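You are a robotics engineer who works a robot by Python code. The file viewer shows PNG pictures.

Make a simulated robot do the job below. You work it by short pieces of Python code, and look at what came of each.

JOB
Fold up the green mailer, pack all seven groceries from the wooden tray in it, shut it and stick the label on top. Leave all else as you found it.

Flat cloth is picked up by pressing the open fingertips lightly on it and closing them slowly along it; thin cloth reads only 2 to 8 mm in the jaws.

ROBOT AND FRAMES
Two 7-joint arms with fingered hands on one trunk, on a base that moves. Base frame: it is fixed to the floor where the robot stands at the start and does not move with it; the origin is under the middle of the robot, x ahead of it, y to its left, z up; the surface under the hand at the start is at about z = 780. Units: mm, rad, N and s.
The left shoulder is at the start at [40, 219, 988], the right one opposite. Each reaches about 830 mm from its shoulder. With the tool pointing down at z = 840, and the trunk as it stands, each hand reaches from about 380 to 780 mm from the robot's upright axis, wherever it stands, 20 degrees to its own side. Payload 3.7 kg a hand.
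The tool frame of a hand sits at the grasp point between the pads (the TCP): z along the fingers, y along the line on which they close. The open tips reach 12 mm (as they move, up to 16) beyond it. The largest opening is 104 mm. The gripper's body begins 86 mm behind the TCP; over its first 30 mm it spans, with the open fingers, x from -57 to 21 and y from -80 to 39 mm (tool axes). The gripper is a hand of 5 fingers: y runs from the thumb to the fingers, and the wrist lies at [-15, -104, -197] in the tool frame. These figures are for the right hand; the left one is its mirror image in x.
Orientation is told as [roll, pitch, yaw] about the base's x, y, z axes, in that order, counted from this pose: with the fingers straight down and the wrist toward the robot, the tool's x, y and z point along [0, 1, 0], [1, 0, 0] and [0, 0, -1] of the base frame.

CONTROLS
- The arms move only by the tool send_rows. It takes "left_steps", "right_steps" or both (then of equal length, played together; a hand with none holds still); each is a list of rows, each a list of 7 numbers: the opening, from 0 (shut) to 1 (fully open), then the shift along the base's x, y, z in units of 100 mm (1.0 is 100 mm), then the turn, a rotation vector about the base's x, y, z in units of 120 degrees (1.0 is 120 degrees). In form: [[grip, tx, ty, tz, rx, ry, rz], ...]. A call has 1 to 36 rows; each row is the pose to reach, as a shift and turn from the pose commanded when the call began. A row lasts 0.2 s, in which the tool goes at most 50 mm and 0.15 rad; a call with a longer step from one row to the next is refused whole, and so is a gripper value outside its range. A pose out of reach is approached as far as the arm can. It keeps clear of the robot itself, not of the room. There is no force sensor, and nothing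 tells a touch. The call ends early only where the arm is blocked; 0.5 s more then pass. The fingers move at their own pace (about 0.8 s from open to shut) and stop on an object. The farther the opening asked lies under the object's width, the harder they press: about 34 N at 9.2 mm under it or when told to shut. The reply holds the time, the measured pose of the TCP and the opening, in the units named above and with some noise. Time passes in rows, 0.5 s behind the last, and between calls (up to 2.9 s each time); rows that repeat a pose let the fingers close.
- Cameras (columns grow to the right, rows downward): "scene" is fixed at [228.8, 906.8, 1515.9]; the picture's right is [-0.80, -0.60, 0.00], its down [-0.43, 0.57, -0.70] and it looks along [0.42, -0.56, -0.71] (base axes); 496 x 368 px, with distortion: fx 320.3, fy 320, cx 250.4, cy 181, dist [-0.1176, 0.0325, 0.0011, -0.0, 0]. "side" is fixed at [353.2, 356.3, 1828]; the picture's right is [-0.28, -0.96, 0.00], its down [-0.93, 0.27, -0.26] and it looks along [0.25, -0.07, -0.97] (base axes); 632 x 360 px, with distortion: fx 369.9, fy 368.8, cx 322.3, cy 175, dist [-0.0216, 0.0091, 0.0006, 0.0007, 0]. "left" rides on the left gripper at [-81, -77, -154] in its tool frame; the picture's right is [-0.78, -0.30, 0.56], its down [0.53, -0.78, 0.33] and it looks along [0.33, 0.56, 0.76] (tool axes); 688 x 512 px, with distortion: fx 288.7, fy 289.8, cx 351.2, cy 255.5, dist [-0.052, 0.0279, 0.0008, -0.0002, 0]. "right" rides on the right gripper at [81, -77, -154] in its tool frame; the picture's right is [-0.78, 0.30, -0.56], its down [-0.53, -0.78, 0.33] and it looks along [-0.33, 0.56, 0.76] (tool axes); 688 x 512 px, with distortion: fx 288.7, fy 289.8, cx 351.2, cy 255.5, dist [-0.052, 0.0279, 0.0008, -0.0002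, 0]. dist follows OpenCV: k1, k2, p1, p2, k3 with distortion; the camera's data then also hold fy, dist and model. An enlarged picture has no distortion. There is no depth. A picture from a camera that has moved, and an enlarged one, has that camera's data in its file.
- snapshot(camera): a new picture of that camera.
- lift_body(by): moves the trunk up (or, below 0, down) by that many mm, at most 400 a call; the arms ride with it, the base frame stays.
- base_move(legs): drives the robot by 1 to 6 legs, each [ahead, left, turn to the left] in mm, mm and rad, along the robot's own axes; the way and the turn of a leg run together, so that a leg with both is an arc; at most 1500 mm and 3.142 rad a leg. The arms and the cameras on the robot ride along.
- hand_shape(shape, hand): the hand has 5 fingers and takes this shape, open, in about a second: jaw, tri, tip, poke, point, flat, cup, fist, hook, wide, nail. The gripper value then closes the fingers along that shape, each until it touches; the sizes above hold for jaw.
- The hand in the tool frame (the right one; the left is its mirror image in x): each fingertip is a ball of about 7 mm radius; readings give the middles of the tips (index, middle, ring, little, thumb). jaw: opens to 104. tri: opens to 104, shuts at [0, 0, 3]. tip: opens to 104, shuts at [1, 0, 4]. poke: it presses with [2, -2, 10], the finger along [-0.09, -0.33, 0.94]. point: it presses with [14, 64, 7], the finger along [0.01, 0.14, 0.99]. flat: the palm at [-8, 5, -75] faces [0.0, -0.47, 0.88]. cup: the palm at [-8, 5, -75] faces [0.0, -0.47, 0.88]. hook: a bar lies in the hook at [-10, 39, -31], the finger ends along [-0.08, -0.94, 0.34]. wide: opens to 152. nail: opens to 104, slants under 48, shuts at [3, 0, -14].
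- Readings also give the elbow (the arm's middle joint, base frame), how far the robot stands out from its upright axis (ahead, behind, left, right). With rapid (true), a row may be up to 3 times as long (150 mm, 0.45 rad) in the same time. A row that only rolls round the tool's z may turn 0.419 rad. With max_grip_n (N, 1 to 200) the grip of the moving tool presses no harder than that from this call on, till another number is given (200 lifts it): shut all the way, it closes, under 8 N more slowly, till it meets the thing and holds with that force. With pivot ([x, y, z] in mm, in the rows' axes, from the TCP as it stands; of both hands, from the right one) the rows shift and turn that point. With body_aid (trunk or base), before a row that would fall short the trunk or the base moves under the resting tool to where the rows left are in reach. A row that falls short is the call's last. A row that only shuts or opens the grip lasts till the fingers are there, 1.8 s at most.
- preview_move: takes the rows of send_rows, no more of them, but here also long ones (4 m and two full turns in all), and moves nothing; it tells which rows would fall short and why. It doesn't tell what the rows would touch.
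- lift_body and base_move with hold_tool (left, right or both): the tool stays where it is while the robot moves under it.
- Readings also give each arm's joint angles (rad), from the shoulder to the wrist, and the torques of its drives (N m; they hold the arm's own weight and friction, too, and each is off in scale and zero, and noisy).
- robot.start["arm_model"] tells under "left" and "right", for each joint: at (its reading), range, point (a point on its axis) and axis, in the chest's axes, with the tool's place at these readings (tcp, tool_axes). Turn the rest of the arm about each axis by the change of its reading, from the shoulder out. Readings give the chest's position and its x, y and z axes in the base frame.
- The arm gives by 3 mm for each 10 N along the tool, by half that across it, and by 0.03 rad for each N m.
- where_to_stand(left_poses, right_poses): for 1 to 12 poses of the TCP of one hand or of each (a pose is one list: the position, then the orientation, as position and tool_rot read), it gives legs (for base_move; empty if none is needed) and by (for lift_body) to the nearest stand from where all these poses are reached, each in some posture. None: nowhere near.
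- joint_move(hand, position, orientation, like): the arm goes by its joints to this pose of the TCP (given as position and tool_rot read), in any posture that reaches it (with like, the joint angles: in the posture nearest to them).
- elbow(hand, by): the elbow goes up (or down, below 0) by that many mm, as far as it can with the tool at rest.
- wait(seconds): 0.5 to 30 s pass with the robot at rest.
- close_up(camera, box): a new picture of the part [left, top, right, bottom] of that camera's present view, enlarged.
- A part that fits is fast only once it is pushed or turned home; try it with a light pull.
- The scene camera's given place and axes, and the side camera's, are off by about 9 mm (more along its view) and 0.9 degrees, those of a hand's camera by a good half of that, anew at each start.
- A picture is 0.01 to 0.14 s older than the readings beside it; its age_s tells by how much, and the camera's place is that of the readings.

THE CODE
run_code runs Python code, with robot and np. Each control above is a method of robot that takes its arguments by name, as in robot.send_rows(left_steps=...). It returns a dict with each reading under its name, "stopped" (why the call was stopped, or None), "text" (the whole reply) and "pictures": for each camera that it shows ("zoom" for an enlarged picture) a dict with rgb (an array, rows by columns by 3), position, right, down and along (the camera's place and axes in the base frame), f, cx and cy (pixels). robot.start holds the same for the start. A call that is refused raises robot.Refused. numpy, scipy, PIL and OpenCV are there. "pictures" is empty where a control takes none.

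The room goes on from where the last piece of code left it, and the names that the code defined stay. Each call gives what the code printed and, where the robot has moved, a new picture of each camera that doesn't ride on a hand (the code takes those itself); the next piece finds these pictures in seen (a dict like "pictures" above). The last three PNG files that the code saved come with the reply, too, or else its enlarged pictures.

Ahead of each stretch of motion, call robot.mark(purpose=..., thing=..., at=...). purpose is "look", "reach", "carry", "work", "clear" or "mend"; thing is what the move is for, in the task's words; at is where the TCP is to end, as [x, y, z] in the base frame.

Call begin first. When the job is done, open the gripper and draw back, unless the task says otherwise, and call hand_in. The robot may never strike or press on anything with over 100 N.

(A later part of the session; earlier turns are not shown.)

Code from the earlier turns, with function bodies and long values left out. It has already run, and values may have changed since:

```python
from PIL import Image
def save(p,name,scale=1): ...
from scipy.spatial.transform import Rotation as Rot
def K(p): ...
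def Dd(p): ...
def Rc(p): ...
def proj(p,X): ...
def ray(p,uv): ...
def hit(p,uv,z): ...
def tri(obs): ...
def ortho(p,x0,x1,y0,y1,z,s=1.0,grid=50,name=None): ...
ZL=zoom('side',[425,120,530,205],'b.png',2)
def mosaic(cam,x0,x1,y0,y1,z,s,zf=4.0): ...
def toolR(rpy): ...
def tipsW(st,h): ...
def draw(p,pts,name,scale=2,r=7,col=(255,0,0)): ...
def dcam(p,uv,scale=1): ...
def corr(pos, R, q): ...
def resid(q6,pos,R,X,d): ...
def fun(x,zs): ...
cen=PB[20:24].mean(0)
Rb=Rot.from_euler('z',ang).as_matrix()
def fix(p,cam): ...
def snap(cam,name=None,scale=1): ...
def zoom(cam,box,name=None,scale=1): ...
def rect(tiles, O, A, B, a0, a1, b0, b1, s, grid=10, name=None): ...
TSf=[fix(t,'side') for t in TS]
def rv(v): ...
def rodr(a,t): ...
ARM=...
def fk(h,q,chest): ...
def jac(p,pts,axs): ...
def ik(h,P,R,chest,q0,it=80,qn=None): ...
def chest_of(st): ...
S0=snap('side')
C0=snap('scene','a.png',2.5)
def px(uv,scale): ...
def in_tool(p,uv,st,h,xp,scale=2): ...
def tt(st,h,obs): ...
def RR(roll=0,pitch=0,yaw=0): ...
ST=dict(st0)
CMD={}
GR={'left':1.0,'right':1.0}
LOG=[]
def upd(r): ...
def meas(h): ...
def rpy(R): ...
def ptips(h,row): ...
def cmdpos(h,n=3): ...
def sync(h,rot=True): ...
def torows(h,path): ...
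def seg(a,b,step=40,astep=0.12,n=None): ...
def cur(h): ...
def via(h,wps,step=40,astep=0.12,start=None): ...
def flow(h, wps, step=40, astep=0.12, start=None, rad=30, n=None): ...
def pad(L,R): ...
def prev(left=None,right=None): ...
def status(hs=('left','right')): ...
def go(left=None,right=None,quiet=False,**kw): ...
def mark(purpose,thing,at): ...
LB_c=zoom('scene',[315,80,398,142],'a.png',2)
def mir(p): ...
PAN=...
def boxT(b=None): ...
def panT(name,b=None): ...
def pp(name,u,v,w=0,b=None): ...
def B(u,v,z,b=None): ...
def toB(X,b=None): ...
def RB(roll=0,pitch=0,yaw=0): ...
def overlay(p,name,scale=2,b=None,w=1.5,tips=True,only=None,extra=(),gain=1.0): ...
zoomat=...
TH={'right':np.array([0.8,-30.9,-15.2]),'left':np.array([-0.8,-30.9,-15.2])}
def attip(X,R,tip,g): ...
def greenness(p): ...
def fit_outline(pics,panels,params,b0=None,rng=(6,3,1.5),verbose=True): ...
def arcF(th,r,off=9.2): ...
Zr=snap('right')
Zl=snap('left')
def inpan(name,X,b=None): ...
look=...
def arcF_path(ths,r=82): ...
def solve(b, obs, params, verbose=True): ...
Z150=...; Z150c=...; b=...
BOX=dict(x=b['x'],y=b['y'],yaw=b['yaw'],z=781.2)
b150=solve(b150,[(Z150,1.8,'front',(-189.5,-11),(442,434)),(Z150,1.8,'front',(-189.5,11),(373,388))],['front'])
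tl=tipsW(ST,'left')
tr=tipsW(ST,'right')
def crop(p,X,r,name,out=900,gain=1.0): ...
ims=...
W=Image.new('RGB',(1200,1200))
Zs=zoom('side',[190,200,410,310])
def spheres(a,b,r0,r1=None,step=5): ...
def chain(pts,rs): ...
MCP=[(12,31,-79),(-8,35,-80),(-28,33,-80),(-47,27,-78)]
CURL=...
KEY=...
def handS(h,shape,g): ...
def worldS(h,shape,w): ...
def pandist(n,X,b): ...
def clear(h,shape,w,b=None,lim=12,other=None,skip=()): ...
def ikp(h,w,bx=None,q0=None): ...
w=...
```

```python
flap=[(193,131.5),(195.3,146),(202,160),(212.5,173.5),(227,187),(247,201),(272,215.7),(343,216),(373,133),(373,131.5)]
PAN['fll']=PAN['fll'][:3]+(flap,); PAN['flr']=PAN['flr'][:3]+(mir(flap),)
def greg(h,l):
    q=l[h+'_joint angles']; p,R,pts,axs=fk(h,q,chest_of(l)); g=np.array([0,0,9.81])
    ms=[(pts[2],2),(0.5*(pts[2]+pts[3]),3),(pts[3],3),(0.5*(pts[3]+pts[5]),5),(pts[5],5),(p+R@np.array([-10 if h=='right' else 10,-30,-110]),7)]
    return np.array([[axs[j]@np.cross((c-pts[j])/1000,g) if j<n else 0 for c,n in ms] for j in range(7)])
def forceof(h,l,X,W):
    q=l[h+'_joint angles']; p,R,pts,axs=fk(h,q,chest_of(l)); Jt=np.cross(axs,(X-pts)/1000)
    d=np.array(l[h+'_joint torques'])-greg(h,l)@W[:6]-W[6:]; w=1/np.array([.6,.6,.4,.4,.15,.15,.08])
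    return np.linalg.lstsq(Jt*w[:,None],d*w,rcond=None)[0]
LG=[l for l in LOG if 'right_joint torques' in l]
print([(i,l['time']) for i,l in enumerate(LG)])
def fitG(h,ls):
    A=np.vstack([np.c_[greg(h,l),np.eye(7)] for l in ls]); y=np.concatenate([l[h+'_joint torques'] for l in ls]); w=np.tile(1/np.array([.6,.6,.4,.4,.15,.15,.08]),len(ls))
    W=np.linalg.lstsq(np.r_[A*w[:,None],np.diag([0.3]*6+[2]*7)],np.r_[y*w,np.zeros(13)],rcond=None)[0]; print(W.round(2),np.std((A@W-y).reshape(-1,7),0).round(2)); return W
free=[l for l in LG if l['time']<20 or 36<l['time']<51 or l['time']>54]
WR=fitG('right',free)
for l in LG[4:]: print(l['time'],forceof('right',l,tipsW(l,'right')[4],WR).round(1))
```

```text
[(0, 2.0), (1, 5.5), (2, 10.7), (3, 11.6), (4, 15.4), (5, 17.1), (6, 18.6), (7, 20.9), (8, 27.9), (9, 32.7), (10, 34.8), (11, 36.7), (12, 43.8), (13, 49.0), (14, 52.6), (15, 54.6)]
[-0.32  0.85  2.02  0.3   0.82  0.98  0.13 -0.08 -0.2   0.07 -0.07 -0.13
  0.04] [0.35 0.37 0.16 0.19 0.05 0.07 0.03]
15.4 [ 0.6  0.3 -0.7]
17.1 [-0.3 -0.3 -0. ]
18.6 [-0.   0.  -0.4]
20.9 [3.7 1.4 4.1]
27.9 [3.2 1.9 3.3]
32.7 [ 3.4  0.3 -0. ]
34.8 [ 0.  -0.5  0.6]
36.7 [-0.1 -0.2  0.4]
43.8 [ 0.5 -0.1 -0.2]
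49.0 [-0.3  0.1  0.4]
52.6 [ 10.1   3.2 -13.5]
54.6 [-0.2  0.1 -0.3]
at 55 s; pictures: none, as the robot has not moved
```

```python
FD={'right':np.array([-0.09,-0.33,0.94]),'left':np.array([0.09,-0.33,0.94])}
PK={'right':np.array([2.6,0.3,3.4]),'left':np.array([-2.6,0.3,3.4])}
def pokeR(h,az,inc,rho,b=None):
    # finger azimuth (deg from +u toward +v), inclination down, roll: 0 = index side up, 90 = palm up, -90 = palm down
    a=np.radians(az+(b or BOX)['yaw']); i=np.radians(inc); d=np.array([np.cos(a)*np.cos(i),np.sin(a)*np.cos(i),-np.sin(i)])
    up=np.array([np.cos(a)*np.sin(i),np.sin(a)*np.sin(i),np.cos(i)]); s=1 if h=='right' else -1
    f=FD[h]/np.linalg.norm(FD[h]); e=np.array([s,0,0.]); e=e-f*(e@f); e/=np.linalg.norm(e)
    upr=rodr(d,np.radians(rho)*s)@up
    return np.c_[d,upr,np.cross(d,upr)]@np.c_[f,e,np.cross(f,e)].T
def arcB(th,r,v,off=9,b=None):
    t=np.radians(th); return B(96.7+r*np.cos(t)+off*np.sin(t),v,781.2+r*np.sin(t)-off*np.cos(t),b)
bp=dict(x=470,y=404,yaw=-1.5,z=781.2,front=68.5,efl=-5,efr=-5)
R=pokeR('right',90,30,0,bp); print(R.round(2)); print(pokeR('right',90,30,90,bp).round(2))
for az in(55,70,85):
  for inc in(25,35):
    for rho in(-30,0,30):
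        R=pokeR('right',az,inc,rho,bp); out=[]; q0=[1.2,.6,-1.3,1,1,-1,0.5]
        for th in(13,50,90,133):
            w=attip(arcB(th,200,-200,9,bp),R,PK['right'],1.0); q,ep,er,el=ikp('right',w,20,q0); q0=q
            c=[x for x in clear('right','poke',w,dict(bp,back=th),30) if x[1]!='index']
            out.append('%d: e%.0f q4 %.1f q567 %.1f %.1f %.1f ez%d %s'%(th,ep+er*100,q[3],q[4],q[5],q[6],el[2],c[:1]))
        print(az,inc,rho,' | '.join(out))
```

```text
[[ 0.01  0.94  0.35]
 [ 0.42 -0.33  0.85]
 [ 0.91  0.14 -0.4 ]]
[[ 0.99 -0.05  0.1 ]
 [-0.1  -0.76  0.65]
 [ 0.04 -0.65 -0.76]]
55 25 -30 13: e0 q4 0.8 q567 0.5 0.5 1.1 ez876 [(-56.0, 'wrist', 'inr')] | 50: e0 q4 1.5 q567 0.5 -0.1 0.9 ez841 [(10.0, 'middle', 'flr')] | 90: e0 q4 2.1 q567 0.5 -0.4 0.9 ez811 [(12.4, 'middle', 'flr')] | 133: e0 q4 2.4 q567 0.5 -0.0 0.9 ez851 [(9.3, 'middle', 'flr')]
55 25 0 13: e0 q4 1.2 q567 -0.1 -0.3 1.6 ez839 [(2.2, 'palm', 'ebr')] | 50: e0 q4 1.7 q567 -0.0 -0.8 1.6 ez830 [(9.2, 'middle', 'flr')] | 90: e0 q4 2.3 q567 0.0 -1.1 1.6 ez811 [(13.2, 'middle', 'flr')] | 133: e94 q4 2.5 q567 0.0 -0.8 1.5 ez823 [(0.3, 'thumb', 'flr')]
55 25 30 13: e0 q4 1.3 q567 -0.1 -0.9 1.9 ez864 [(0.6, 'middle', 'flr')] | 50: e0 q4 1.7 q567 -0.0 -1.4 1.8 ez862 [(11.4, 'middle', 'flr')] | 90: e0 q4 2.3 q567 -0.0 -1.8 1.8 ez840 [(14.0, 'middle', 'flr')] | 133: e125 q4 2.5 q567 -0.1 -1.8 1.7 ez792 [(-9.0, 'thumb', 'flr')]
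55 35 -30 13: e0 q4 1.0 q567 0.3 0.2 1.1 ez873 [(-23.7, 'wrist', 'inr')] | 50: e0 q4 1.6 q567 0.3 -0.2 1.1 ez856 [(11.5, 'middle', 'flr')] | 90: e0 q4 2.2 q567 0.3 -0.5 1.2 ez839 [(11.7, 'middle', 'flr')] | 133: e0 q4 2.5 q567 0.4 -0.3 1.0 ez854 [(3.5, 'thumb', 'flr')]
55 35 0 13: e0 q4 1.2 q567 -0.2 -0.5 1.6 ez848 [(3.5, 'middle', 'flr')] | 50: e0 q4 1.8 q567 -0.0 -0.9 1.5 ez846 [(11.8, 'middle', 'flr')] | 90: e0 q4 2.3 q567 0.0 -1.3 1.5 ez829 [(12.1, 'middle', 'flr')] | 133: e128 q4 2.5 q567 -0.0 -1.0 1.5 ez819 [(-6.1, 'thumb', 'flr')]
55 35 30 13: e0 q4 1.2 q567 -0.1 -1.1 1.9 ez878 [(3.2, 'middle', 'flr')] | 50: e0 q4 1.7 q567 -0.1 -1.5 1.8 ez879 [(13.9, 'middle', 'flr')] | 90: e0 q4 2.2 q567 -0.3 -1.9 1.4 ez848 [(12.5, 'middle', 'flr')] | 133: e100 q4 2.5 q567 -0.3 -1.9 1.4 ez794 [(-6.0, 'thumb', 'flr')]
70 25 -30 13: e0 q4 0.3 q567 1.4 -1.0 -1.3 ez926 [(-53.3, 'wrist', 'table')] | 50: e0 q4 1.3 q567 1.6 -0.7 -0.4 ez838 [(13.2, 'middle', 'flr')] | 90: e0 q4 1.9 q567 1.4 -0.6 0.1 ez813 [(13.4, 'middle', 'flr')] | 133: e0 q4 2.2 q567 1.7 -0.7 -0.2 ez812 [(12.6, 'thumb', 'flr')]
70 25 0 13: e0 q4 1.1 q567 0.7 -0.1 1.2 ez891 [(5.5, 'little', 'table')] | 50: e0 q4 1.6 q567 0.5 -0.6 1.3 ez863 [(11.0, 'middle', 'flr')] | 90: e0 q4 2.2 q567 0.5 -0.9 1.4 ez843 [(12.3, 'middle', 'flr')] | 133: e30 q4 2.5 q567 0.7 -0.8 1.1 ez823 [(4.5, 'thumb', 'flr')]
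70 25 30 13: e0 q4 1.2 q567 0.4 -0.8 1.6 ez883 [(5.7, 'middle', 'flr')] | 50: e0 q4 1.7 q567 0.4 -1.2 1.7 ez886 [(11.3, 'middle', 'flr')] | 90: e0 q4 2.2 q567 0.6 -1.5 2.0 ez898 [(11.9, 'middle', 'flr')] | 133: e95 q4 2.5 q567 0.5 -1.5 1.9 ez848 [(-2.1, 'thumb', 'flr')]
70 35 -30 13: e0 q4 0.6 q567 1.6 -0.8 -1.0 ez893 [(-20.7, 'wrist', 'table')] | 50: e0 q4 1.4 q567 1.4 -0.7 -0.2 ez845 [(13.0, 'middle', 'flr')] | 90: e0 q4 2.0 q567 1.2 -0.7 0.3 ez824 [(12.7, 'middle', 'flr')] | 133: e0 q4 2.3 q567 1.5 -0.7 -0.0 ez821 [(9.0, 'thumb', 'flr')]
70 35 0 13: e0 q4 1.1 q567 0.5 -0.3 1.3 ez890 [(9.0, 'middle', 'flr')] | 50: e0 q4 1.7 q567 0.5 -0.7 1.4 ez884 [(11.9, 'middle', 'flr')] | 90: e0 q4 2.2 q567 0.5 -1.0 1.5 ez873 [(11.3, 'middle', 'flr')] | 133: e63 q4 2.5 q567 0.6 -0.9 1.1 ez825 [(-1.2, 'thumb', 'flr')]
70 35 30 13: e0 q4 1.2 q567 0.2 -1.0 1.6 ez894 [(6.5, 'middle', 'flr')] | 50: e0 q4 1.6 q567 0.3 -1.4 1.7 ez901 [(12.9, 'middle', 'flr')] | 90: e0 q4 2.2 q567 0.6 -1.6 2.1 ez957 [(10.2, 'middle', 'flr')] | 133: e99 q4 2.5 q567 0.4 -1.6 2.1 ez898 [(-0.6, 'thumb', 'flr')]
85 25 -30 13: e62 q4 0.1 q567 1.9 -1.2 -1.2 ez919 [(-53.3, 'wrist', 'table')] | 50: e800 q4 0.4 q567 2.8 -1.9 -1.2 ez1228 [(15.8, 'middle', 'flr')] | 90: e464 q4 1.7 q567 2.8 -0.9 -1.3 ez1078 [(15.8, 'middle', 'flr')] | 133: e525 q4 1.7 q567 2.8 -1.5 -1.4 ez1205 [(16.0, 'middle', 'flr')]
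85 25 0 13: e0 q4 0.8 q567 1.5 -0.7 -0.2 ez891 [(5.5, 'little', 'table')] | 50: e0 q4 1.4 q567 1.2 -0.8 0.6 ez868 [(13.8, 'middle', 'flr')] | 90: e0 q4 2.0 q567 1.1 -0.9 1.0 ez852 [(13.8, 'middle', 'flr')] | 133: e0 q4 2.4 q567 1.2 -0.8 0.8 ez832 [(12.1, 'thumb', 'flr')]
85 25 30 13: e0 q4 1.0 q567 1.1 -0.6 1.3 ez950 [(8.2, 'little', 'table')] | 50: e0 q4 1.5 q567 0.9 -0.9 1.6 ez962 [(12.3, 'middle', 'flr')] | 90: e0 q4 2.1 q567 0.9 -1.1 1.9 ez972 [(11.9, 'middle', 'flr')] | 133: e25 q4 2.5 q567 0.9 -1.2 1.7 ez889 [(6.3, 'thumb', 'flr')]
85 35 -30 13: e45 q4 0.1 q567 1.7 -1.1 -1.2 ez931 [(-20.7, 'wrist', 'table')] | 50: e934 q4 0.1 q567 2.8 -2.0 -3.0 ez1334 [(14.7, 'middle', 'flr')] | 90: e558 q4 0.1 q567 2.6 -2.0 -3.0 ez1224 [(15.1, 'middle', 'flr')] | 133: e621 q4 0.1 q567 2.4 -2.0 -3.0 ez1221 [(16.0, 'thumb', 'flr')]
85 35 0 13: e0 q4 0.9 q567 1.4 -0.6 0.0 ez895 [(12.9, 'middle', 'flr')] | 50: e0 q4 1.5 q567 1.1 -0.7 0.7 ez895 [(13.2, 'middle', 'flr')] | 90: e0 q4 2.1 q567 1.0 -0.8 1.1 ez895 [(12.8, 'middle', 'flr')] | 133: e0 q4 2.4 q567 1.1 -0.9 0.8 ez844 [(7.6, 'thumb', 'flr')]
85 35 30 13: e0 q4 1.1 q567 0.8 -0.7 1.4 ez950 [(10.3, 'middle', 'flr')] | 50: e0 q4 1.6 q567 0.8 -1.0 1.6 ez976 [(12.4, 'middle', 'flr')] | 90: e0 q4 2.1 q567 0.9 -1.2 1.9 ez1004 [(8.4, 'thumb', 'flr')] | 133: e54 q4 2.5 q567 0.6 -0.9 2.5 ez1113 [(4.9, 'thumb', 'flr')]
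at 55 s; pictures: none, as the robot has not moved
```

```python
def track(h,path,q0=None,ch=None,sub=4,kn=0.0):
    ch=ch or chest_of(ST); q=np.array(q0 if q0 is not None else ST[h+'_joint angles'],float); rg=ARM[h]['rg']; out=[]
    p,R,_,_=fk(h,q,ch); a=(p,R,0)
    for w in path:
        for P,Rr,_ in seg(a,(w[0],w[1],0),n=sub):
            for it in range(3):
                p,R,pts,axs=fk(h,q,ch); e=np.r_[(P-p)/300,Rot.from_matrix(Rr@R.T).as_rotvec()]; J=jac(p,pts,axs)
                q=np.clip(q+np.clip(J.T@np.linalg.solve(J@J.T+1e-4*np.eye(6),e),-.3,.3),rg[:,0],rg[:,1])
        p,R,pts,axs=fk(h,q,ch); a=(w[0],w[1],0); out.append((q.copy(),np.linalg.norm(w[0]-p),pts))
    return out
for h,i,j in(('left',3,4),('left',12,13),('right',3,4),('right',4,5),('right',5,9)):
    a,c=LG[i],LG[j]; pa=(np.array(a[h+'_position']),toolR(a[h+'_tool_rot']),0); pc=(np.array(c[h+'_position']),toolR(c[h+'_tool_rot']),0)
    o=track(h,seg(pa,pc,20),a[h+'_joint angles'],chest_of(a))[-1]; print(h,o[0].round(2),o[2][3].round(0),'|',np.round(c[h+'_joint angles'],2),c[h+'_elbow'],'from',a[h+'_elbow'])
```

```text
left [ 1.04  0.17 -0.93  1.16  0.45 -1.29  0.7 ] [254. 698. 958.] | [ 1.04  0.16 -0.92  1.16  0.45 -1.3   0.69] [252.0, 697.5, 957.8] from [8.5, 974.9, 1069.9]
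left [ 1.04  0.3  -0.97  1.12  1.48 -1.28 -0.99] [331. 737. 963.] | [ 1.03  0.28 -0.93  1.12  1.45 -1.31 -0.98] [328.8, 732.9, 960.7] from [289.6, 751.3, 910.2]
right [ 1.23  0.85 -1.74  2.5   0.1  -1.54  1.62] [ 182.   -3. 1028.] | [ 1.23  0.85 -1.73  2.51  0.11 -1.54  1.62] [178.9, -3.0, 1029.6] from [195.1, -2.3, 1087.0]
right [ 1.07  0.79 -1.85  2.27 -0.17 -1.4   1.72] [177.  11. 986.] | [ 1.06  0.8  -1.84  2.27 -0.18 -1.39  1.72] [174.5, 8.8, 988.3] from [178.9, -3.0, 1029.6]
right [ 1.42  0.7  -1.67  1.86  0.57 -1.09  1.33] [ 224.   33. 1068.] | [ 1.4   0.71 -1.64  1.86  0.56 -1.09  1.32] [220.7, 32.1, 1063.6] from [174.5, 8.8, 988.3]
at 55 s; pictures: none, as the robot has not moved
```

```python
ZLf=fix(ZL,'side')
def T2(*obs): return tri([(p,px(uv,s)) for p,uv,s in obs])
LBL=[]
for n,a,c in(('disp FL',(232,382),(403,238)),('disp FR',(345,212),(708,110)),('disp NR',(660,288),(868,390)),('disp NL',(568,470),(555,525)),('base FL',(197,563),(335,307)),('base NL',(513,654),(483,573)),
             ('lab FL',(336,365),(499,281)),('lab FR',(406,254),(696,199)),('lab NR',(751,344),(869,501)),('lab NL',(693,462),(666,591))):
    X,e=T2((LB_c,a,2),(ZLf,c,2)); print(n,X.round(1),e)
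    if n.startswith('lab'): LBL.append(X)
print('card',T2((C0,(529,138),2.5),(S0,(746,12),2.2)),T2((C0,(615,331),2.5),(S0,(765,228),2.2)),T2((C0,(766,222),2.5),(S0,(1050,168),2.2)))
```

```text
disp FL [582.8 -81.9 851. ] [0. 0.]
disp FR [ 597.1 -197.3  852. ] [0.2 0.2]
disp NR [ 490.4 -208.2  854.9] [0.3 0.3]
disp NL [475.1 -92.4 854.3] [0.8 0.8]
base FL [581.4 -80.4 781.1] [0.1 0.1]
base NL [475.7 -95.6 780.5] [0.1 0.1]
lab FL [ 558.8 -106.   853.8] [0.4 0.4]
lab FR [ 567.7 -179.5  854.9] [0. 0.]
lab NR [ 454.7 -194.   854.2] [0.4 0.4]
lab NL [ 444.9 -118.6  854.6] [0.5 0.5]
card (array([ 970.89081058,  136.38047261, 1045.99095476]), array([0.7, 0.7])) (array([825.32623703, 141.54027631, 782.56906562]), array([1.4, 1.4])) (array([ 807.47856955, -286.22498862,  775.31572019]), array([2.4, 2.4]))
at 55 s; pictures: none, as the robot has not moved
```

```python
def boxd(X,lo,hi): return np.linalg.norm(np.maximum(np.maximum(np.array(lo)-X,X-np.array(hi)),0),axis=1)
CA=np.array([825.,141,782]); CU=np.array([146.,-5,264]); CU/=np.linalg.norm(CU); CV=np.array([-16.,-428,0]); CV/=np.linalg.norm(CV); CN=np.cross(CU,CV)
def envd(X):
    Y=X-CA; Q=np.c_[Y@CU,Y@CV,Y@CN]
    return {'table':boxd(X,(322,-300,740),(1100,1110,779.7)),'disp':boxd(X,(445,-210,780),(598,-80,856)),'card':boxd(Q,(0,0,-2),(302,428,2)),'tray':boxd(X,(388,800,780),(725,1065,803)),'goods':boxd(X,(400,815,780),(715,1050,GOODS_TOP))}
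GOODS_TOP=845
def armS(pts): return {'fore':spheres(pts[3],pts[5],48,42,20),'elbow':spheres(pts[3],pts[3],66),'upper':spheres(pts[1],pts[3],55,55,30)}
def check(h,shape,path,bs=None,q0=None,ch=None,other=None,lim=10,ign=(),every=1,show=True):
    tr=track(h,path,q0,ch); worst={}; rg=ARM[h]['rg']; c0=(ch or chest_of(ST))[0]
    for i,(w,(q,e,pts)) in enumerate(zip(path,tr)):
        if i%every and i<len(path)-1: continue
        b=bs[i] if isinstance(bs,list) else (bs or BOX); S=worldS(h,shape,w); S.update(armS(pts)); o=other[i] if isinstance(other,list) else other
        for k,v in S.items():
            D={n:pandist(n,v[:,:3],b) for n in PAN}; D.update(envd(v[:,:3]))
            if k not in('upper',): D['chest']=boxd(v[:,:3]-c0,(-100,-140,-160),(100,140,200))
            if o: D.update({'o_'+kk:(np.linalg.norm(v[:,None,:3]-oo[None,:,:3],axis=2)-oo[None,:,3]).min(1) for kk,oo in o.items()})
            for n,d in D.items():
                d=float((d-v[:,3]).min()); L=lim+(15 if n.startswith('o_') or k in('fore','elbow','upper') else 0)
                if d<L and (k,n) not in ign and k not in ign and n not in ign and d<worst.get((k,n),(1e9,))[0]: worst[(k,n)]=(round(d,1),i)
    Q=np.array([t[0] for t in tr]); mg=np.minimum(Q-rg[:,0],rg[:,1]-Q).min(0)
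    if show: print(h,len(path),'rows; maxerr',round(max(t[1] for t in tr),1),'margin',mg.round(2),'elbow z min',round(min(t[2][3][2] for t in tr)),'end q',Q[-1].round(2),'\n   ',sorted([(v,k) for k,v in worst.items()])[:12])
    return tr
def bodyS(h,shape,w,pts): 
    S=worldS(h,shape,w); S.update(armS(pts)); return S
Rp0=pokeR('right',80,38,15,bp); Rp1=pokeR('right',98,38,15,bp)
P0,R0=CMD['right']
wait=attip(B(200,-270,900,bp),Rp0,PK['right'],0.44)
prA=flow('right',[(P0+[-8,0,62],R0,0.44),(P0+[20,-110,100],R0,0.44),wait],step=42,astep=0.13)
tA=check('right','nail',prA,other=worldS('left','jaw',cur('left')))
ins=flow('right',[attip(B(305,-245,815,bp),Rp0,PK['right'],1),attip(B(305,-198,812,bp),Rp0,PK['right'],1)],start=wait)
tB=check('right','poke',ins,dict(bp,back=13),q0=tA[-1][0])
ths=np.arange(13,134,10); fold=[attip(arcB(t,212,-197,9,bp),pokeR('right',80+18*(t-13)/120,38,15,bp),PK['right'],1) for t in ths]
tC=check('right','poke',fold,[dict(bp,back=t) for t in ths],q0=tB[-1][0]); print([t[2][3].round(0) for t in tC[::4]])
```

```text
right 14 rows; maxerr 5.9 margin [1.46 1.24 0.91 0.   2.05 0.47 1.14] elbow z min 1052 end q [ 1.22  1.11 -1.41  1.55  0.81 -0.41  1.86] 
    []
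right 6 rows; maxerr 0.0 margin [1.67 1.   0.86 0.84 1.64 1.62 1.16] elbow z min 1007 end q [ 1.2   0.6  -1.5   0.89  0.91 -0.21  1.72] 
    [((-6.0, 5), ('index', 'flr')), ((7.1, 5), ('middle', 'flr'))]
right 13 rows; maxerr 0.0 margin [1.52 0.89 0.98 0.13 1.83 1.43 1.15] elbow z min 1010 end q [ 1.32  1.68 -1.59  2.39  0.79 -0.36  1.85] 
    [((-7.9, 4), ('index', 'flr')), ((4.8, 9), ('thumb', 'flr')), ((7.3, 0), ('middle', 'flr'))]
[array([ 311.,   55., 1010.]), array([ 256.,  -25., 1071.]), array([ 155.,  -82., 1095.]), array([  42.,  -97., 1108.])]
at 55 s; pictures: none, as the robot has not moved
```

```python
P0,R0=CMD['right']
prA=flow('right',[(P0+[2,-12,60],R0,0.44),(P0+[30,-110,100],R0,0.44),wait],step=42,astep=0.13)
P0,R0=CMD['left']; Rg=RB(0,-8,0)
plA=flow('left',[(P0+[0,0,70],R0,1.0),(B(-40,0,900),RB(0,-4,-45),0.95),(B(-112,-60,900),Rg,0.8),(B(-112,-60,852),Rg,0.8)],step=30,astep=0.13)
plA,prA=pad(plA,prA)
tR=track('right',prA); oth=[bodyS('right','nail',w,t[2]) for w,t in zip(prA,tR)]
check('right','nail',prA); tL=check('left','jaw',plA,other=oth)
```

```text
right 17 rows; maxerr 0.0 margin [1.45 1.26 0.91 0.01 2.05 0.51 1.14] elbow z min 1053 end q [ 1.22  1.11 -1.41  1.55  0.81 -0.41  1.86] 
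    []
left 17 rows; maxerr 13.8 margin [1.86 0.33 1.24 0.52 1.41 0.   1.58] elbow z min 928 end q [ 0.95 -0.05 -1.32  1.88  0.16 -2.    1.42] 
    [((5.4, 0), ('middle', 'floor')), ((6.4, 0), ('index', 'floor')), ((6.8, 0), ('thumb', 'floor')), ((8.4, 0), ('middle', 'table')), ((9.4, 0), ('index', 'table')), ((9.4, 0), ('ring', 'floor')), ((9.8, 0), ('thumb', 'table'))]
at 55 s; pictures: none, as the robot has not moved
```

```python
def elbowsim(h,by,q0=None,ch=None):
    ch=ch or chest_of(ST); q=np.array(q0 if q0 is not None else ST[h+'_joint angles'],float); P,Rr,pts,_=fk(h,q,ch); z1=pts[3][2]+by; rg=ARM[h]['rg']
    for it in range(400):
        p,R,pts,axs=fk(h,q,ch); J=jac(p,pts,axs); n=np.linalg.svd(J)[2][-1]; dz=np.cross(axs[:3],pts[3]-pts[:3])[:,2]@n[:3]
        if abs(z1-pts[3][2])<1 or abs(dz)<5: break
        e=np.r_[(P-p)/300,Rot.from_matrix(Rr@R.T).as_rotvec()]; qn=q+n*np.clip((z1-pts[3][2])/dz,-.02,.02)+np.linalg.pinv(J)@e
        if (qn<rg[:,0]).any() or (qn>rg[:,1]).any(): break
        q=qn
    return q
Pg=plA[-1][0]
def liftpose(s):
    Rr=rv([0,0,np.radians(-4.5*s)])@rv(boxT()[1][:,0]*np.radians(-6*s))@Rg
    return (Pg+s*np.array([-66,-2,88]),Rr,0.0)
for by in(120,170,220):
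    q0=elbowsim('left',by); print(by,q0.round(2),fk('left',q0,chest_of(ST))[2][3].round(0))
    tL=check('left','jaw',plA+[liftpose(s) for s in(.25,.5,.75,1)],q0=q0,ign=('floor','table','front'))
```

```text
120 [ 1.49  0.35 -1.87  1.12  2.28 -0.84 -1.14] [ 361.  749. 1078.]
left 21 rows; maxerr 181.8 margin [0.   0.   0.   0.37 0.   1.12 1.56] elbow z min 1086 end q [ 2.97 -0.4  -2.33  2.14  2.85 -0.02  1.45] 
    [((-1.9, 20), ('fore', 'chest')), ((14.3, 12), ('elbow', 'chest'))]
170 [ 1.68  0.26 -2.26  1.12  2.8  -0.72 -1.39] [ 369.  724. 1128.]
left 21 rows; maxerr 181.8 margin [0.   0.   0.   0.37 0.   1.25 1.56] elbow z min 1137 end q [ 2.97 -0.4  -2.33  2.14  2.85 -0.02  1.45] 
    [((-1.9, 20), ('fore', 'chest')), ((14.3, 12), ('elbow', 'chest'))]
220 [ 1.69  0.24 -2.3   1.12  2.86 -0.71 -1.42] [ 369.  720. 1132.]
left 21 rows; maxerr 181.8 margin [0.   0.   0.   0.37 0.   1.25 1.56] elbow z min 1142 end q [ 2.97 -0.4  -2.33  2.14  2.85 -0.02  1.45] 
    [((-1.9, 20), ('fore', 'chest')), ((14.3, 12), ('elbow', 'chest'))]
at 55 s; pictures: none, as the robot has not moved
```

```python
P0,R0=CMD['left']
def planL(vp,pit):
    Rg=RB(0,pit,0); up=-96.7+72*np.sin(np.radians(pit))-4
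    return flow('left',[(P0+[0,0,70],R0,1.0),(B(-40,vp+40,895),RB(0,pit,-45),0.95),(B(up,vp,895),Rg,0.8),(B(up,vp,852),Rg,0.8)],step=30,astep=0.13),Rg
for vp in(-60,-30):
  for pit in(-8,-14):
    plA,Rg=planL(vp,pit); Pg=plA[-1][0]
    for by in(0,30,50,75):
        q0=elbowsim('left',by); print(vp,pit,by,end=' ')
        tL=check('left','jaw',plA+[liftpose(s) for s in(.25,.5,.75,1)],q0=q0,ign=('floor','table','front'),every=3,lim=25)
```

```text
-60 -8 0 left 21 rows; maxerr 36.7 margin [1.66 0.32 1.2  0.36 1.41 0.   1.2 ] elbow z min 913 end q [ 1.31 -0.05 -1.37  2.15  0.62 -2.01  1.8 ] 
    [((23.8, 0), ('thumb', 'outl')), ((29.4, 15), ('elbow', 'efl'))]
-60 -8 30 left 21 rows; maxerr 13.3 margin [1.56 0.37 1.13 0.37 1.21 0.   1.1 ] elbow z min 964 end q [ 1.41 -0.03 -1.43  2.15  0.72 -2.01  1.9 ] 
    [((23.8, 0), ('thumb', 'outl'))]
-60 -8 50 left 21 rows; maxerr 6.6 margin [1.55 0.37 1.02 0.37 1.08 0.   1.09] elbow z min 1004 end q [ 1.42 -0.03 -1.44  2.15  0.73 -2.01  1.91] 
    [((23.8, 0), ('thumb', 'outl'))]
-60 -8 75 left 21 rows; maxerr 0.0 margin [1.37 0.38 0.84 0.37 0.91 0.07 0.98] elbow z min 1041 end q [ 1.55 -0.02 -1.51  2.15  0.83 -1.94  2.02] 
    [((23.8, 0), ('thumb', 'outl'))]
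-60 -14 0 left 21 rows; maxerr 26.2 margin [1.54 0.   1.31 0.32 1.41 0.   1.79] elbow z min 847 end q [ 0.39 -0.4  -1.06  2.19 -0.68 -2.01  0.63] 
    [((20.2, 20), ('fore', 'chest')), ((23.8, 0), ('thumb', 'outl')), ((37.1, 12), ('elbow', 'efl'))]
-60 -14 30 left 21 rows; maxerr 29.8 margin [1.49 0.33 1.03 0.32 1.21 0.   0.98] elbow z min 939 end q [ 1.48 -0.07 -1.53  2.19  0.68 -2.01  2.02] 
    [((23.8, 0), ('thumb', 'outl')), ((36.2, 15), ('elbow', 'efl'))]
-60 -14 50 left 21 rows; maxerr 17.0 margin [1.45 0.33 1.01 0.32 1.08 0.   0.94] elbow z min 970 end q [ 1.52 -0.07 -1.55  2.19  0.72 -2.01  2.06] 
    [((23.8, 0), ('thumb', 'outl'))]
-60 -14 75 left 21 rows; maxerr 8.0 margin [1.41 0.33 0.86 0.32 0.91 0.   0.93] elbow z min 1022 end q [ 1.53 -0.07 -1.56  2.19  0.73 -2.01  2.07] 
    [((23.8, 0), ('thumb', 'outl'))]
-30 -8 0 left 21 rows; maxerr 30.8 margin [1.58 0.4  1.16 0.27 1.41 0.   1.11] elbow z min 912 end q [ 1.39  0.05 -1.41  2.25  0.72 -2.01  1.89] 
    [((23.8, 0), ('thumb', 'outl')), ((32.7, 15), ('elbow', 'efl'))]
-30 -8 30 left 21 rows; maxerr 13.2 margin [1.54 0.46 1.13 0.27 1.21 0.   1.07] elbow z min 959 end q [ 1.43  0.06 -1.44  2.25  0.75 -2.01  1.93] 
    [((23.8, 0), ('thumb', 'outl'))]
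-30 -8 50 left 21 rows; maxerr 7.3 margin [1.53 0.46 1.03 0.27 1.08 0.   1.07] elbow z min 1000 end q [ 1.43  0.06 -1.44  2.25  0.76 -2.01  1.94] 
    [((23.8, 0), ('thumb', 'outl'))]
-30 -8 75 left 21 rows; maxerr 0.0 margin [1.38 0.47 0.84 0.27 0.91 0.05 0.99] elbow z min 1041 end q [ 1.53  0.07 -1.5   2.25  0.83 -1.96  2.01] 
    [((23.8, 0), ('thumb', 'outl'))]
-30 -14 0 left 21 rows; maxerr 25.5 margin [1.47 0.01 1.34 0.22 1.41 0.   1.83] elbow z min 838 end q [ 0.32 -0.39 -1.02  2.29 -0.72 -2.01  0.52] 
    [((10.5, 20), ('fore', 'chest')), ((23.8, 0), ('thumb', 'outl'))]
-30 -14 30 left 21 rows; maxerr 28.4 margin [1.45 0.41 1.01 0.22 1.21 0.   0.92] elbow z min 938 end q [ 1.52  0.01 -1.55  2.29  0.73 -2.01  2.08] 
    [((23.8, 0), ('thumb', 'outl')), ((38.7, 20), ('fore', 'chest'))]
-30 -14 50 left 21 rows; maxerr 17.4 margin [1.42 0.41 1.   0.22 1.08 0.   0.9 ] elbow z min 970 end q [ 1.54  0.01 -1.57  2.29  0.75 -2.01  2.1 ] 
    [((23.8, 0), ('thumb', 'outl')), ((38.9, 20), ('fore', 'chest'))]
-30 -14 75 left 21 rows; maxerr 8.6 margin [1.41 0.41 0.87 0.22 0.91 0.   0.9 ] elbow z min 1017 end q [ 1.55  0.01 -1.57  2.29  0.75 -2.01  2.1 ] 
    [((23.8, 0), ('thumb', 'outl')), ((38.9, 20), ('fore', 'chest'))]
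at 55 s; pictures: none, as the robot has not moved
```

```python
plA,Rg=planL(-60,-4); Pg=plA[-1][0]
mark('reach','front wall and lid flap of the mailer',Pg)
r=upd(robot.elbow(hand='left',by=82)); old=CMD['left']; sync('left'); print(CMD['left'][0]-old[0]); status(['left'])
P0,R0=CMD['left']; plA,Rg=planL(-60,-4)
P0,R0=CMD['right']
prA=flow('right',[(P0+[2,-12,60],R0,0.44),(P0+[30,-110,100],R0,0.44),wait],step=42,astep=0.13)
plA,prA=pad(plA,prA)
tR=track('right',prA); oth=[bodyS('right','nail',w,t[2]) for w,t in zip(prA,tR)]
tL=check('left','jaw',plA,other=oth,ign=('floor','table')); tL=check('left','jaw',plA+[liftpose(s) for s in(.25,.5,.75,1)],ign=('floor','table','front'),every=5)
if prev(plA,prA):
    go(plA,prA)
    r=upd(robot.hand_shape(shape='poke',hand='right')); GR['right']=1.0; print(ST['right_fingertips'],ST['right_grip_width'])
    b=look(BOX,['x','y','yaw']); overlay(Zl,'c.png',1.8,b=b)
```

```text
[-0.14816505  0.00162124 -0.10546616]
left meas [564.4 463.2 790.9] meas-cmd [ 2.1 -3.1  9.5] rot err [0. 0. 0.] w 97.2 q [ 1.35  0.38 -1.59  1.12  2.01 -0.96 -1.04] elbow [352.6, 760.2, 1042.4]
left 17 rows; maxerr 0.0 margin [1.24 0.36 0.71 0.58 0.84 0.41 0.98] elbow z min 1046 end q [ 1.63 -0.04 -1.84  1.84  0.9  -1.59  2.02] 
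    []
left 21 rows; maxerr 0.0 margin [1.21 0.36 0.71 0.4  0.84 0.3  0.9 ] elbow z min 1046 end q [ 1.76  0.01 -1.62  2.11  1.03 -1.71  2.11] 
    []
every row is in reach
right hand out of reach, approached as far as the arm can: row 2 (row 2: joint 4 at its end (1 is at the shoulder); short by 8.0 mm and 0.0 rad)|left joints allow a turn about the tool's z of: [0.873, -0.524]|right joints allow a turn about the tool's z of: [1.396, -4.538]
left meas [563.1 466.1 824.9] meas-cmd [135.8 123.1 -27.1] rot err [ 0.037  0.04  -1.615] w 99.3 q [ 1.43  0.4  -1.61  1.17  2.02 -1.   -0.98] elbow [354.5, 767.2, 1062.2]
right meas [417.9 304.6 894.6] meas-cmd [-242.2  179.    -5.3] rot err [-0.983  0.05   0.603] w 45.9 q [ 1.42  0.93 -1.61  2.51  0.53 -1.48  1.52] elbow [256.8, -20.5, 1078.5]
[[1.9, 5.6, 4.9], [-8.7, -3.4, -41.9], [-25.4, -7.1, -51.2], [-36.7, -7.9, -54.8], [9.8, 1.3, -38.0]] 0.0
752 pts, med res 0.5 {'x': 529.8, 'y': 408.3, 'yaw': 3.0}
at 59 s; pictures: scene, side, a.png, b.png, c.png
```

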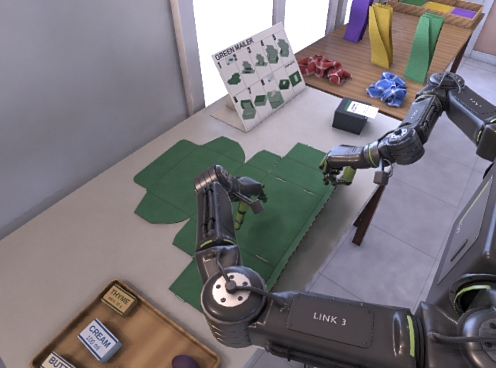

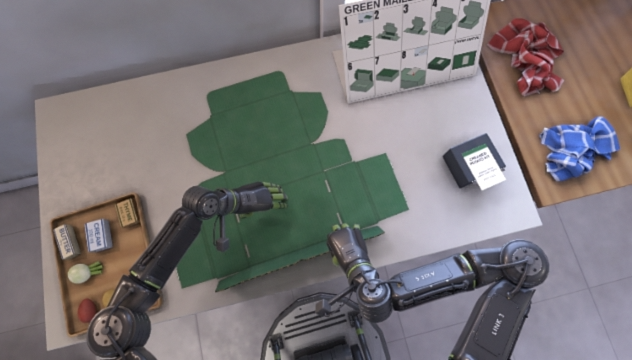

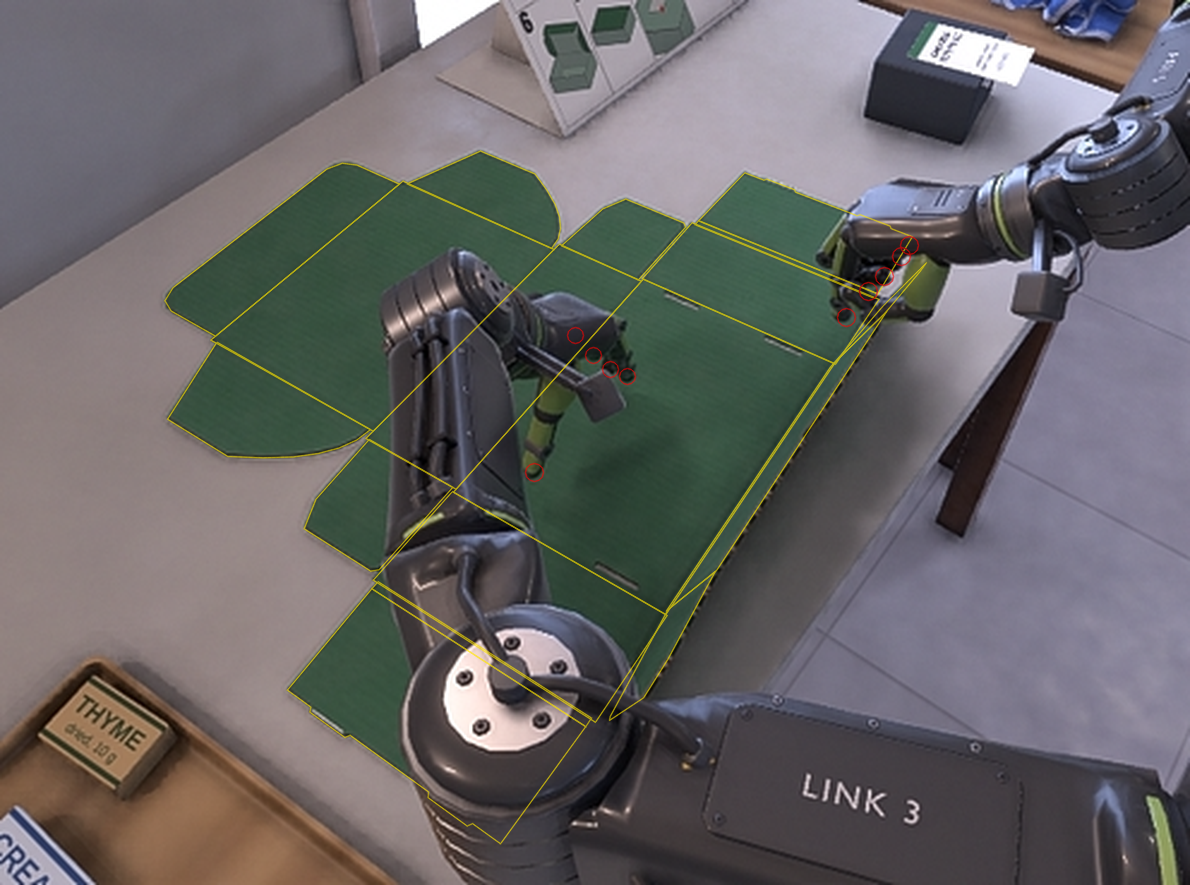

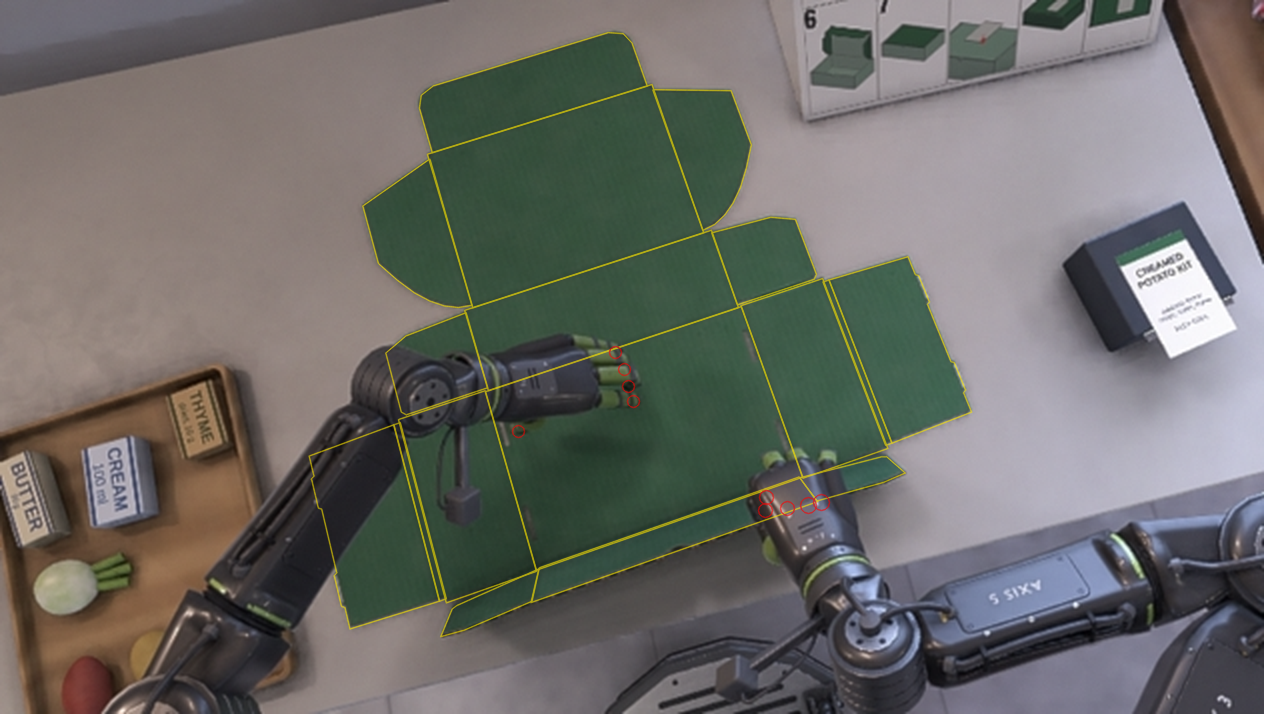

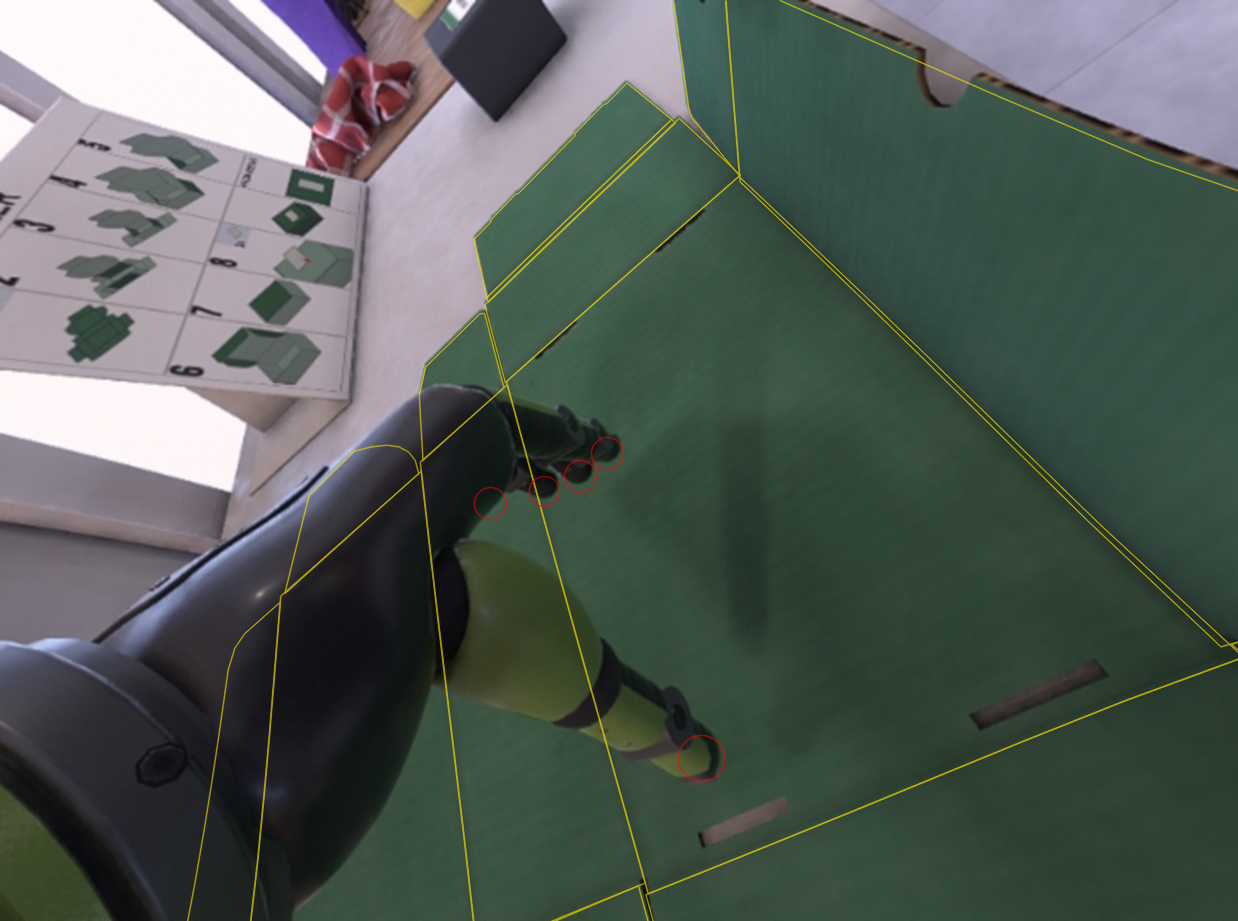

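```python
def cmdpose(h,n=8):
    rs=np.random.RandomState(2); tw=[]
    for i in range(n):
        d=rs.uniform(-1,1,3); tw.append(ptips(h,[GR[h],*(d/100),0,0,0])-d)
    tw=np.mean(tw,0); tl=np.array(ST[h+'_fingertips']); P=cmdpos(h)
    Rr,err=Rot.align_vectors(tw-P,tl); return P,Rr.as_matrix(),err
def sync(h,rot=None):
    P,R,err=cmdpose(h); Rm=meas(h)[1]; d=Rot.from_matrix(R@Rm.T).as_rotvec()
    print('sync',h,P.round(1),'meas-cmd',(meas(h)[0]-P).round(1),'rot',d.round(3),'fit',round(err,2))
    CMD[h]=(P,R if (rot=='cmd' or np.linalg.norm(d)>0.015) else Rm)
def go(left=None,right=None,quiet=False,**kw):
    if left and right: left,right=pad(left,right)
    n=len(left or right); nc=int(np.ceil(n/36)); m=int(np.ceil(n/nc))
    for i in range(0,n,m):
        a={h+'_steps':torows(h,p[i:i+m]) for h,p in(('left',left),('right',right)) if p}
        r=upd(robot.send_rows(**a,**kw))
        for h,p in(('left',left),('right',right)):
            if p: w=p[i:i+m][-1]; CMD[h]=(np.array(w[0],float),w[1]); GR[h]=float(np.clip(w[2],0,1))
        extra=[l for l in r['text'].split('\n') if 'allow a turn' not in l and not any(l.startswith(k) for k in('time','left_','right_','trunk travel','robot x','stands out','chest'))]
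        if extra: print('|'.join(extra))
        if r.get('stopped') or any('reach' in l or 'short' in l or 'block' in l for l in extra):
            for h,p in(('left',left),('right',right)):
                if p: sync(h)
            status(); raise RuntimeError('stopped')
    if not quiet: status([h for h,p in(('left',left),('right',right)) if p])
    return r
GR['left']=1.0; sync('left'); sync('right')
stP=dict(ST); Pk=meas('right')[0]
K1=zoomat('scene',Pk+[0,0,30],60,'a.png'); K2=zoomat('right',Pk+[0,0,20],55,'b.png',1.5)
```

```text
sync left [562.1 466.3 827.8] meas-cmd [ 0.5 -0.  -2.9] rot [ 0.005 -0.015 -0.004] fit 1.21
sync right [420.5 304.7 894.4] meas-cmd [-3.1  0.3 -0.5] rot [-0.009  0.006  0.004] fit 1.51
at 59 s; pictures: scene, side, a.png, b.png
```

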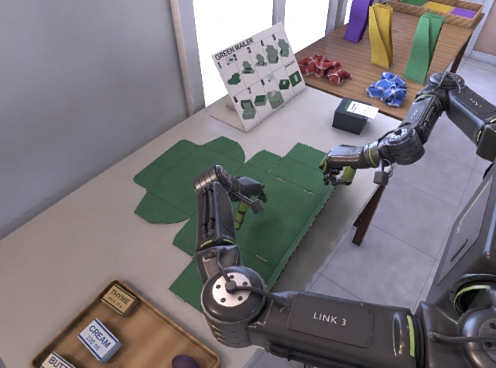

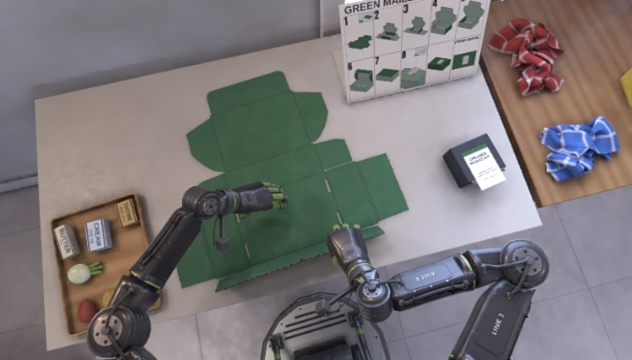

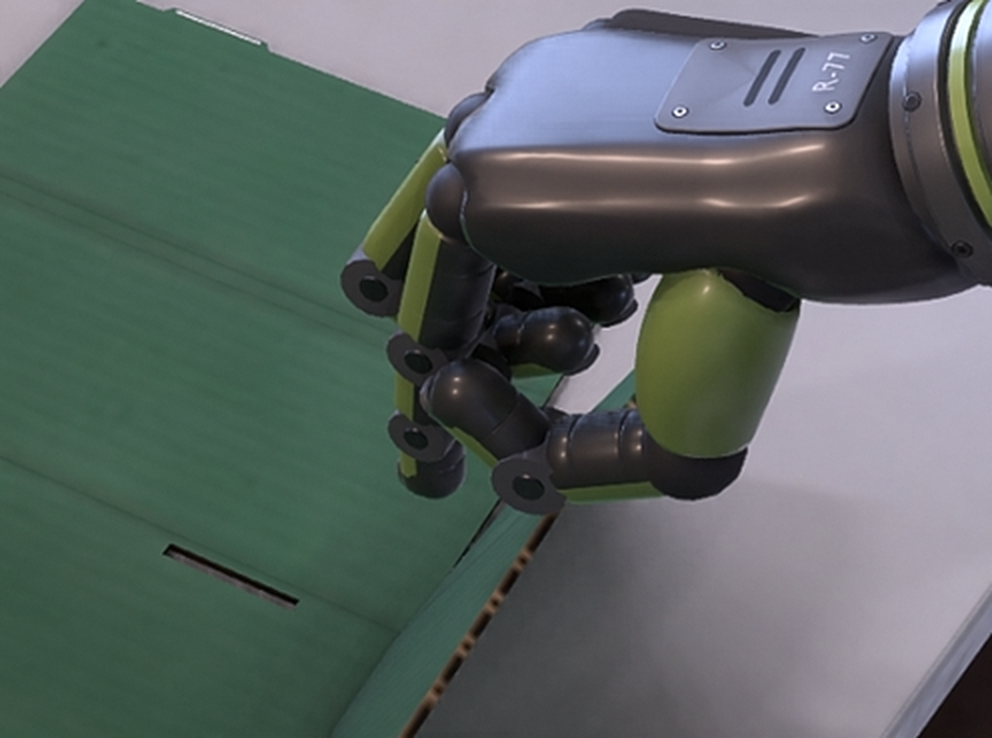

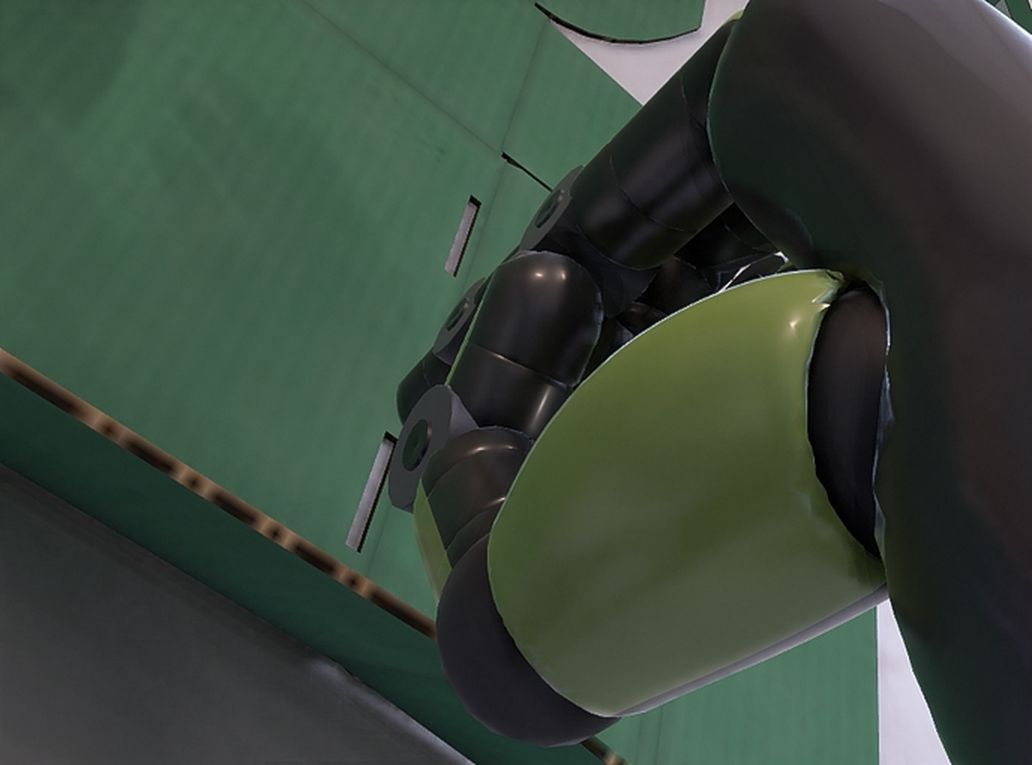

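```python
print('thumb IP',tt(stP,'right',[(K1,(529,486),2),(K2,(415,446),1.5)]),'tip',tt(stP,'right',[(K1,(461,396),2),(K2,(541,305),1.5)]),'MCP',tt(stP,'right',[(K1,(698,452),2),(K2,(530,650),1.5)]))
print('idx PIP',tt(stP,'right',[(K1,(418,361),2),(K2,(547,208),1.5)]),'DIP',tt(stP,'right',[(K1,(414,439),2),(K2,(455,316),1.5)]))
print(in_tool(K1,(720,310),stP,'right',3),in_tool(K1,(372,290),stP,'right',0))
```

```text
thumb IP (array([  9.9, -11. , -15.1]), array([0.4, 0.4])) tip (array([  5.6,  11.7, -26.7]), array([1.6, 1.6])) MCP (array([ -2. , -37.5, -37.6]), array([1.2, 1.2]))
idx PIP (array([ 11.8,  22.6, -33.8]), array([0.1, 0.1])) DIP (array([ 7.9, 15.2, -8.3]), array([0.1, 0.1]))
[  3. -26. -79.] [  0.  39. -35.]
at 59 s; pictures: none, as the robot has not moved
```

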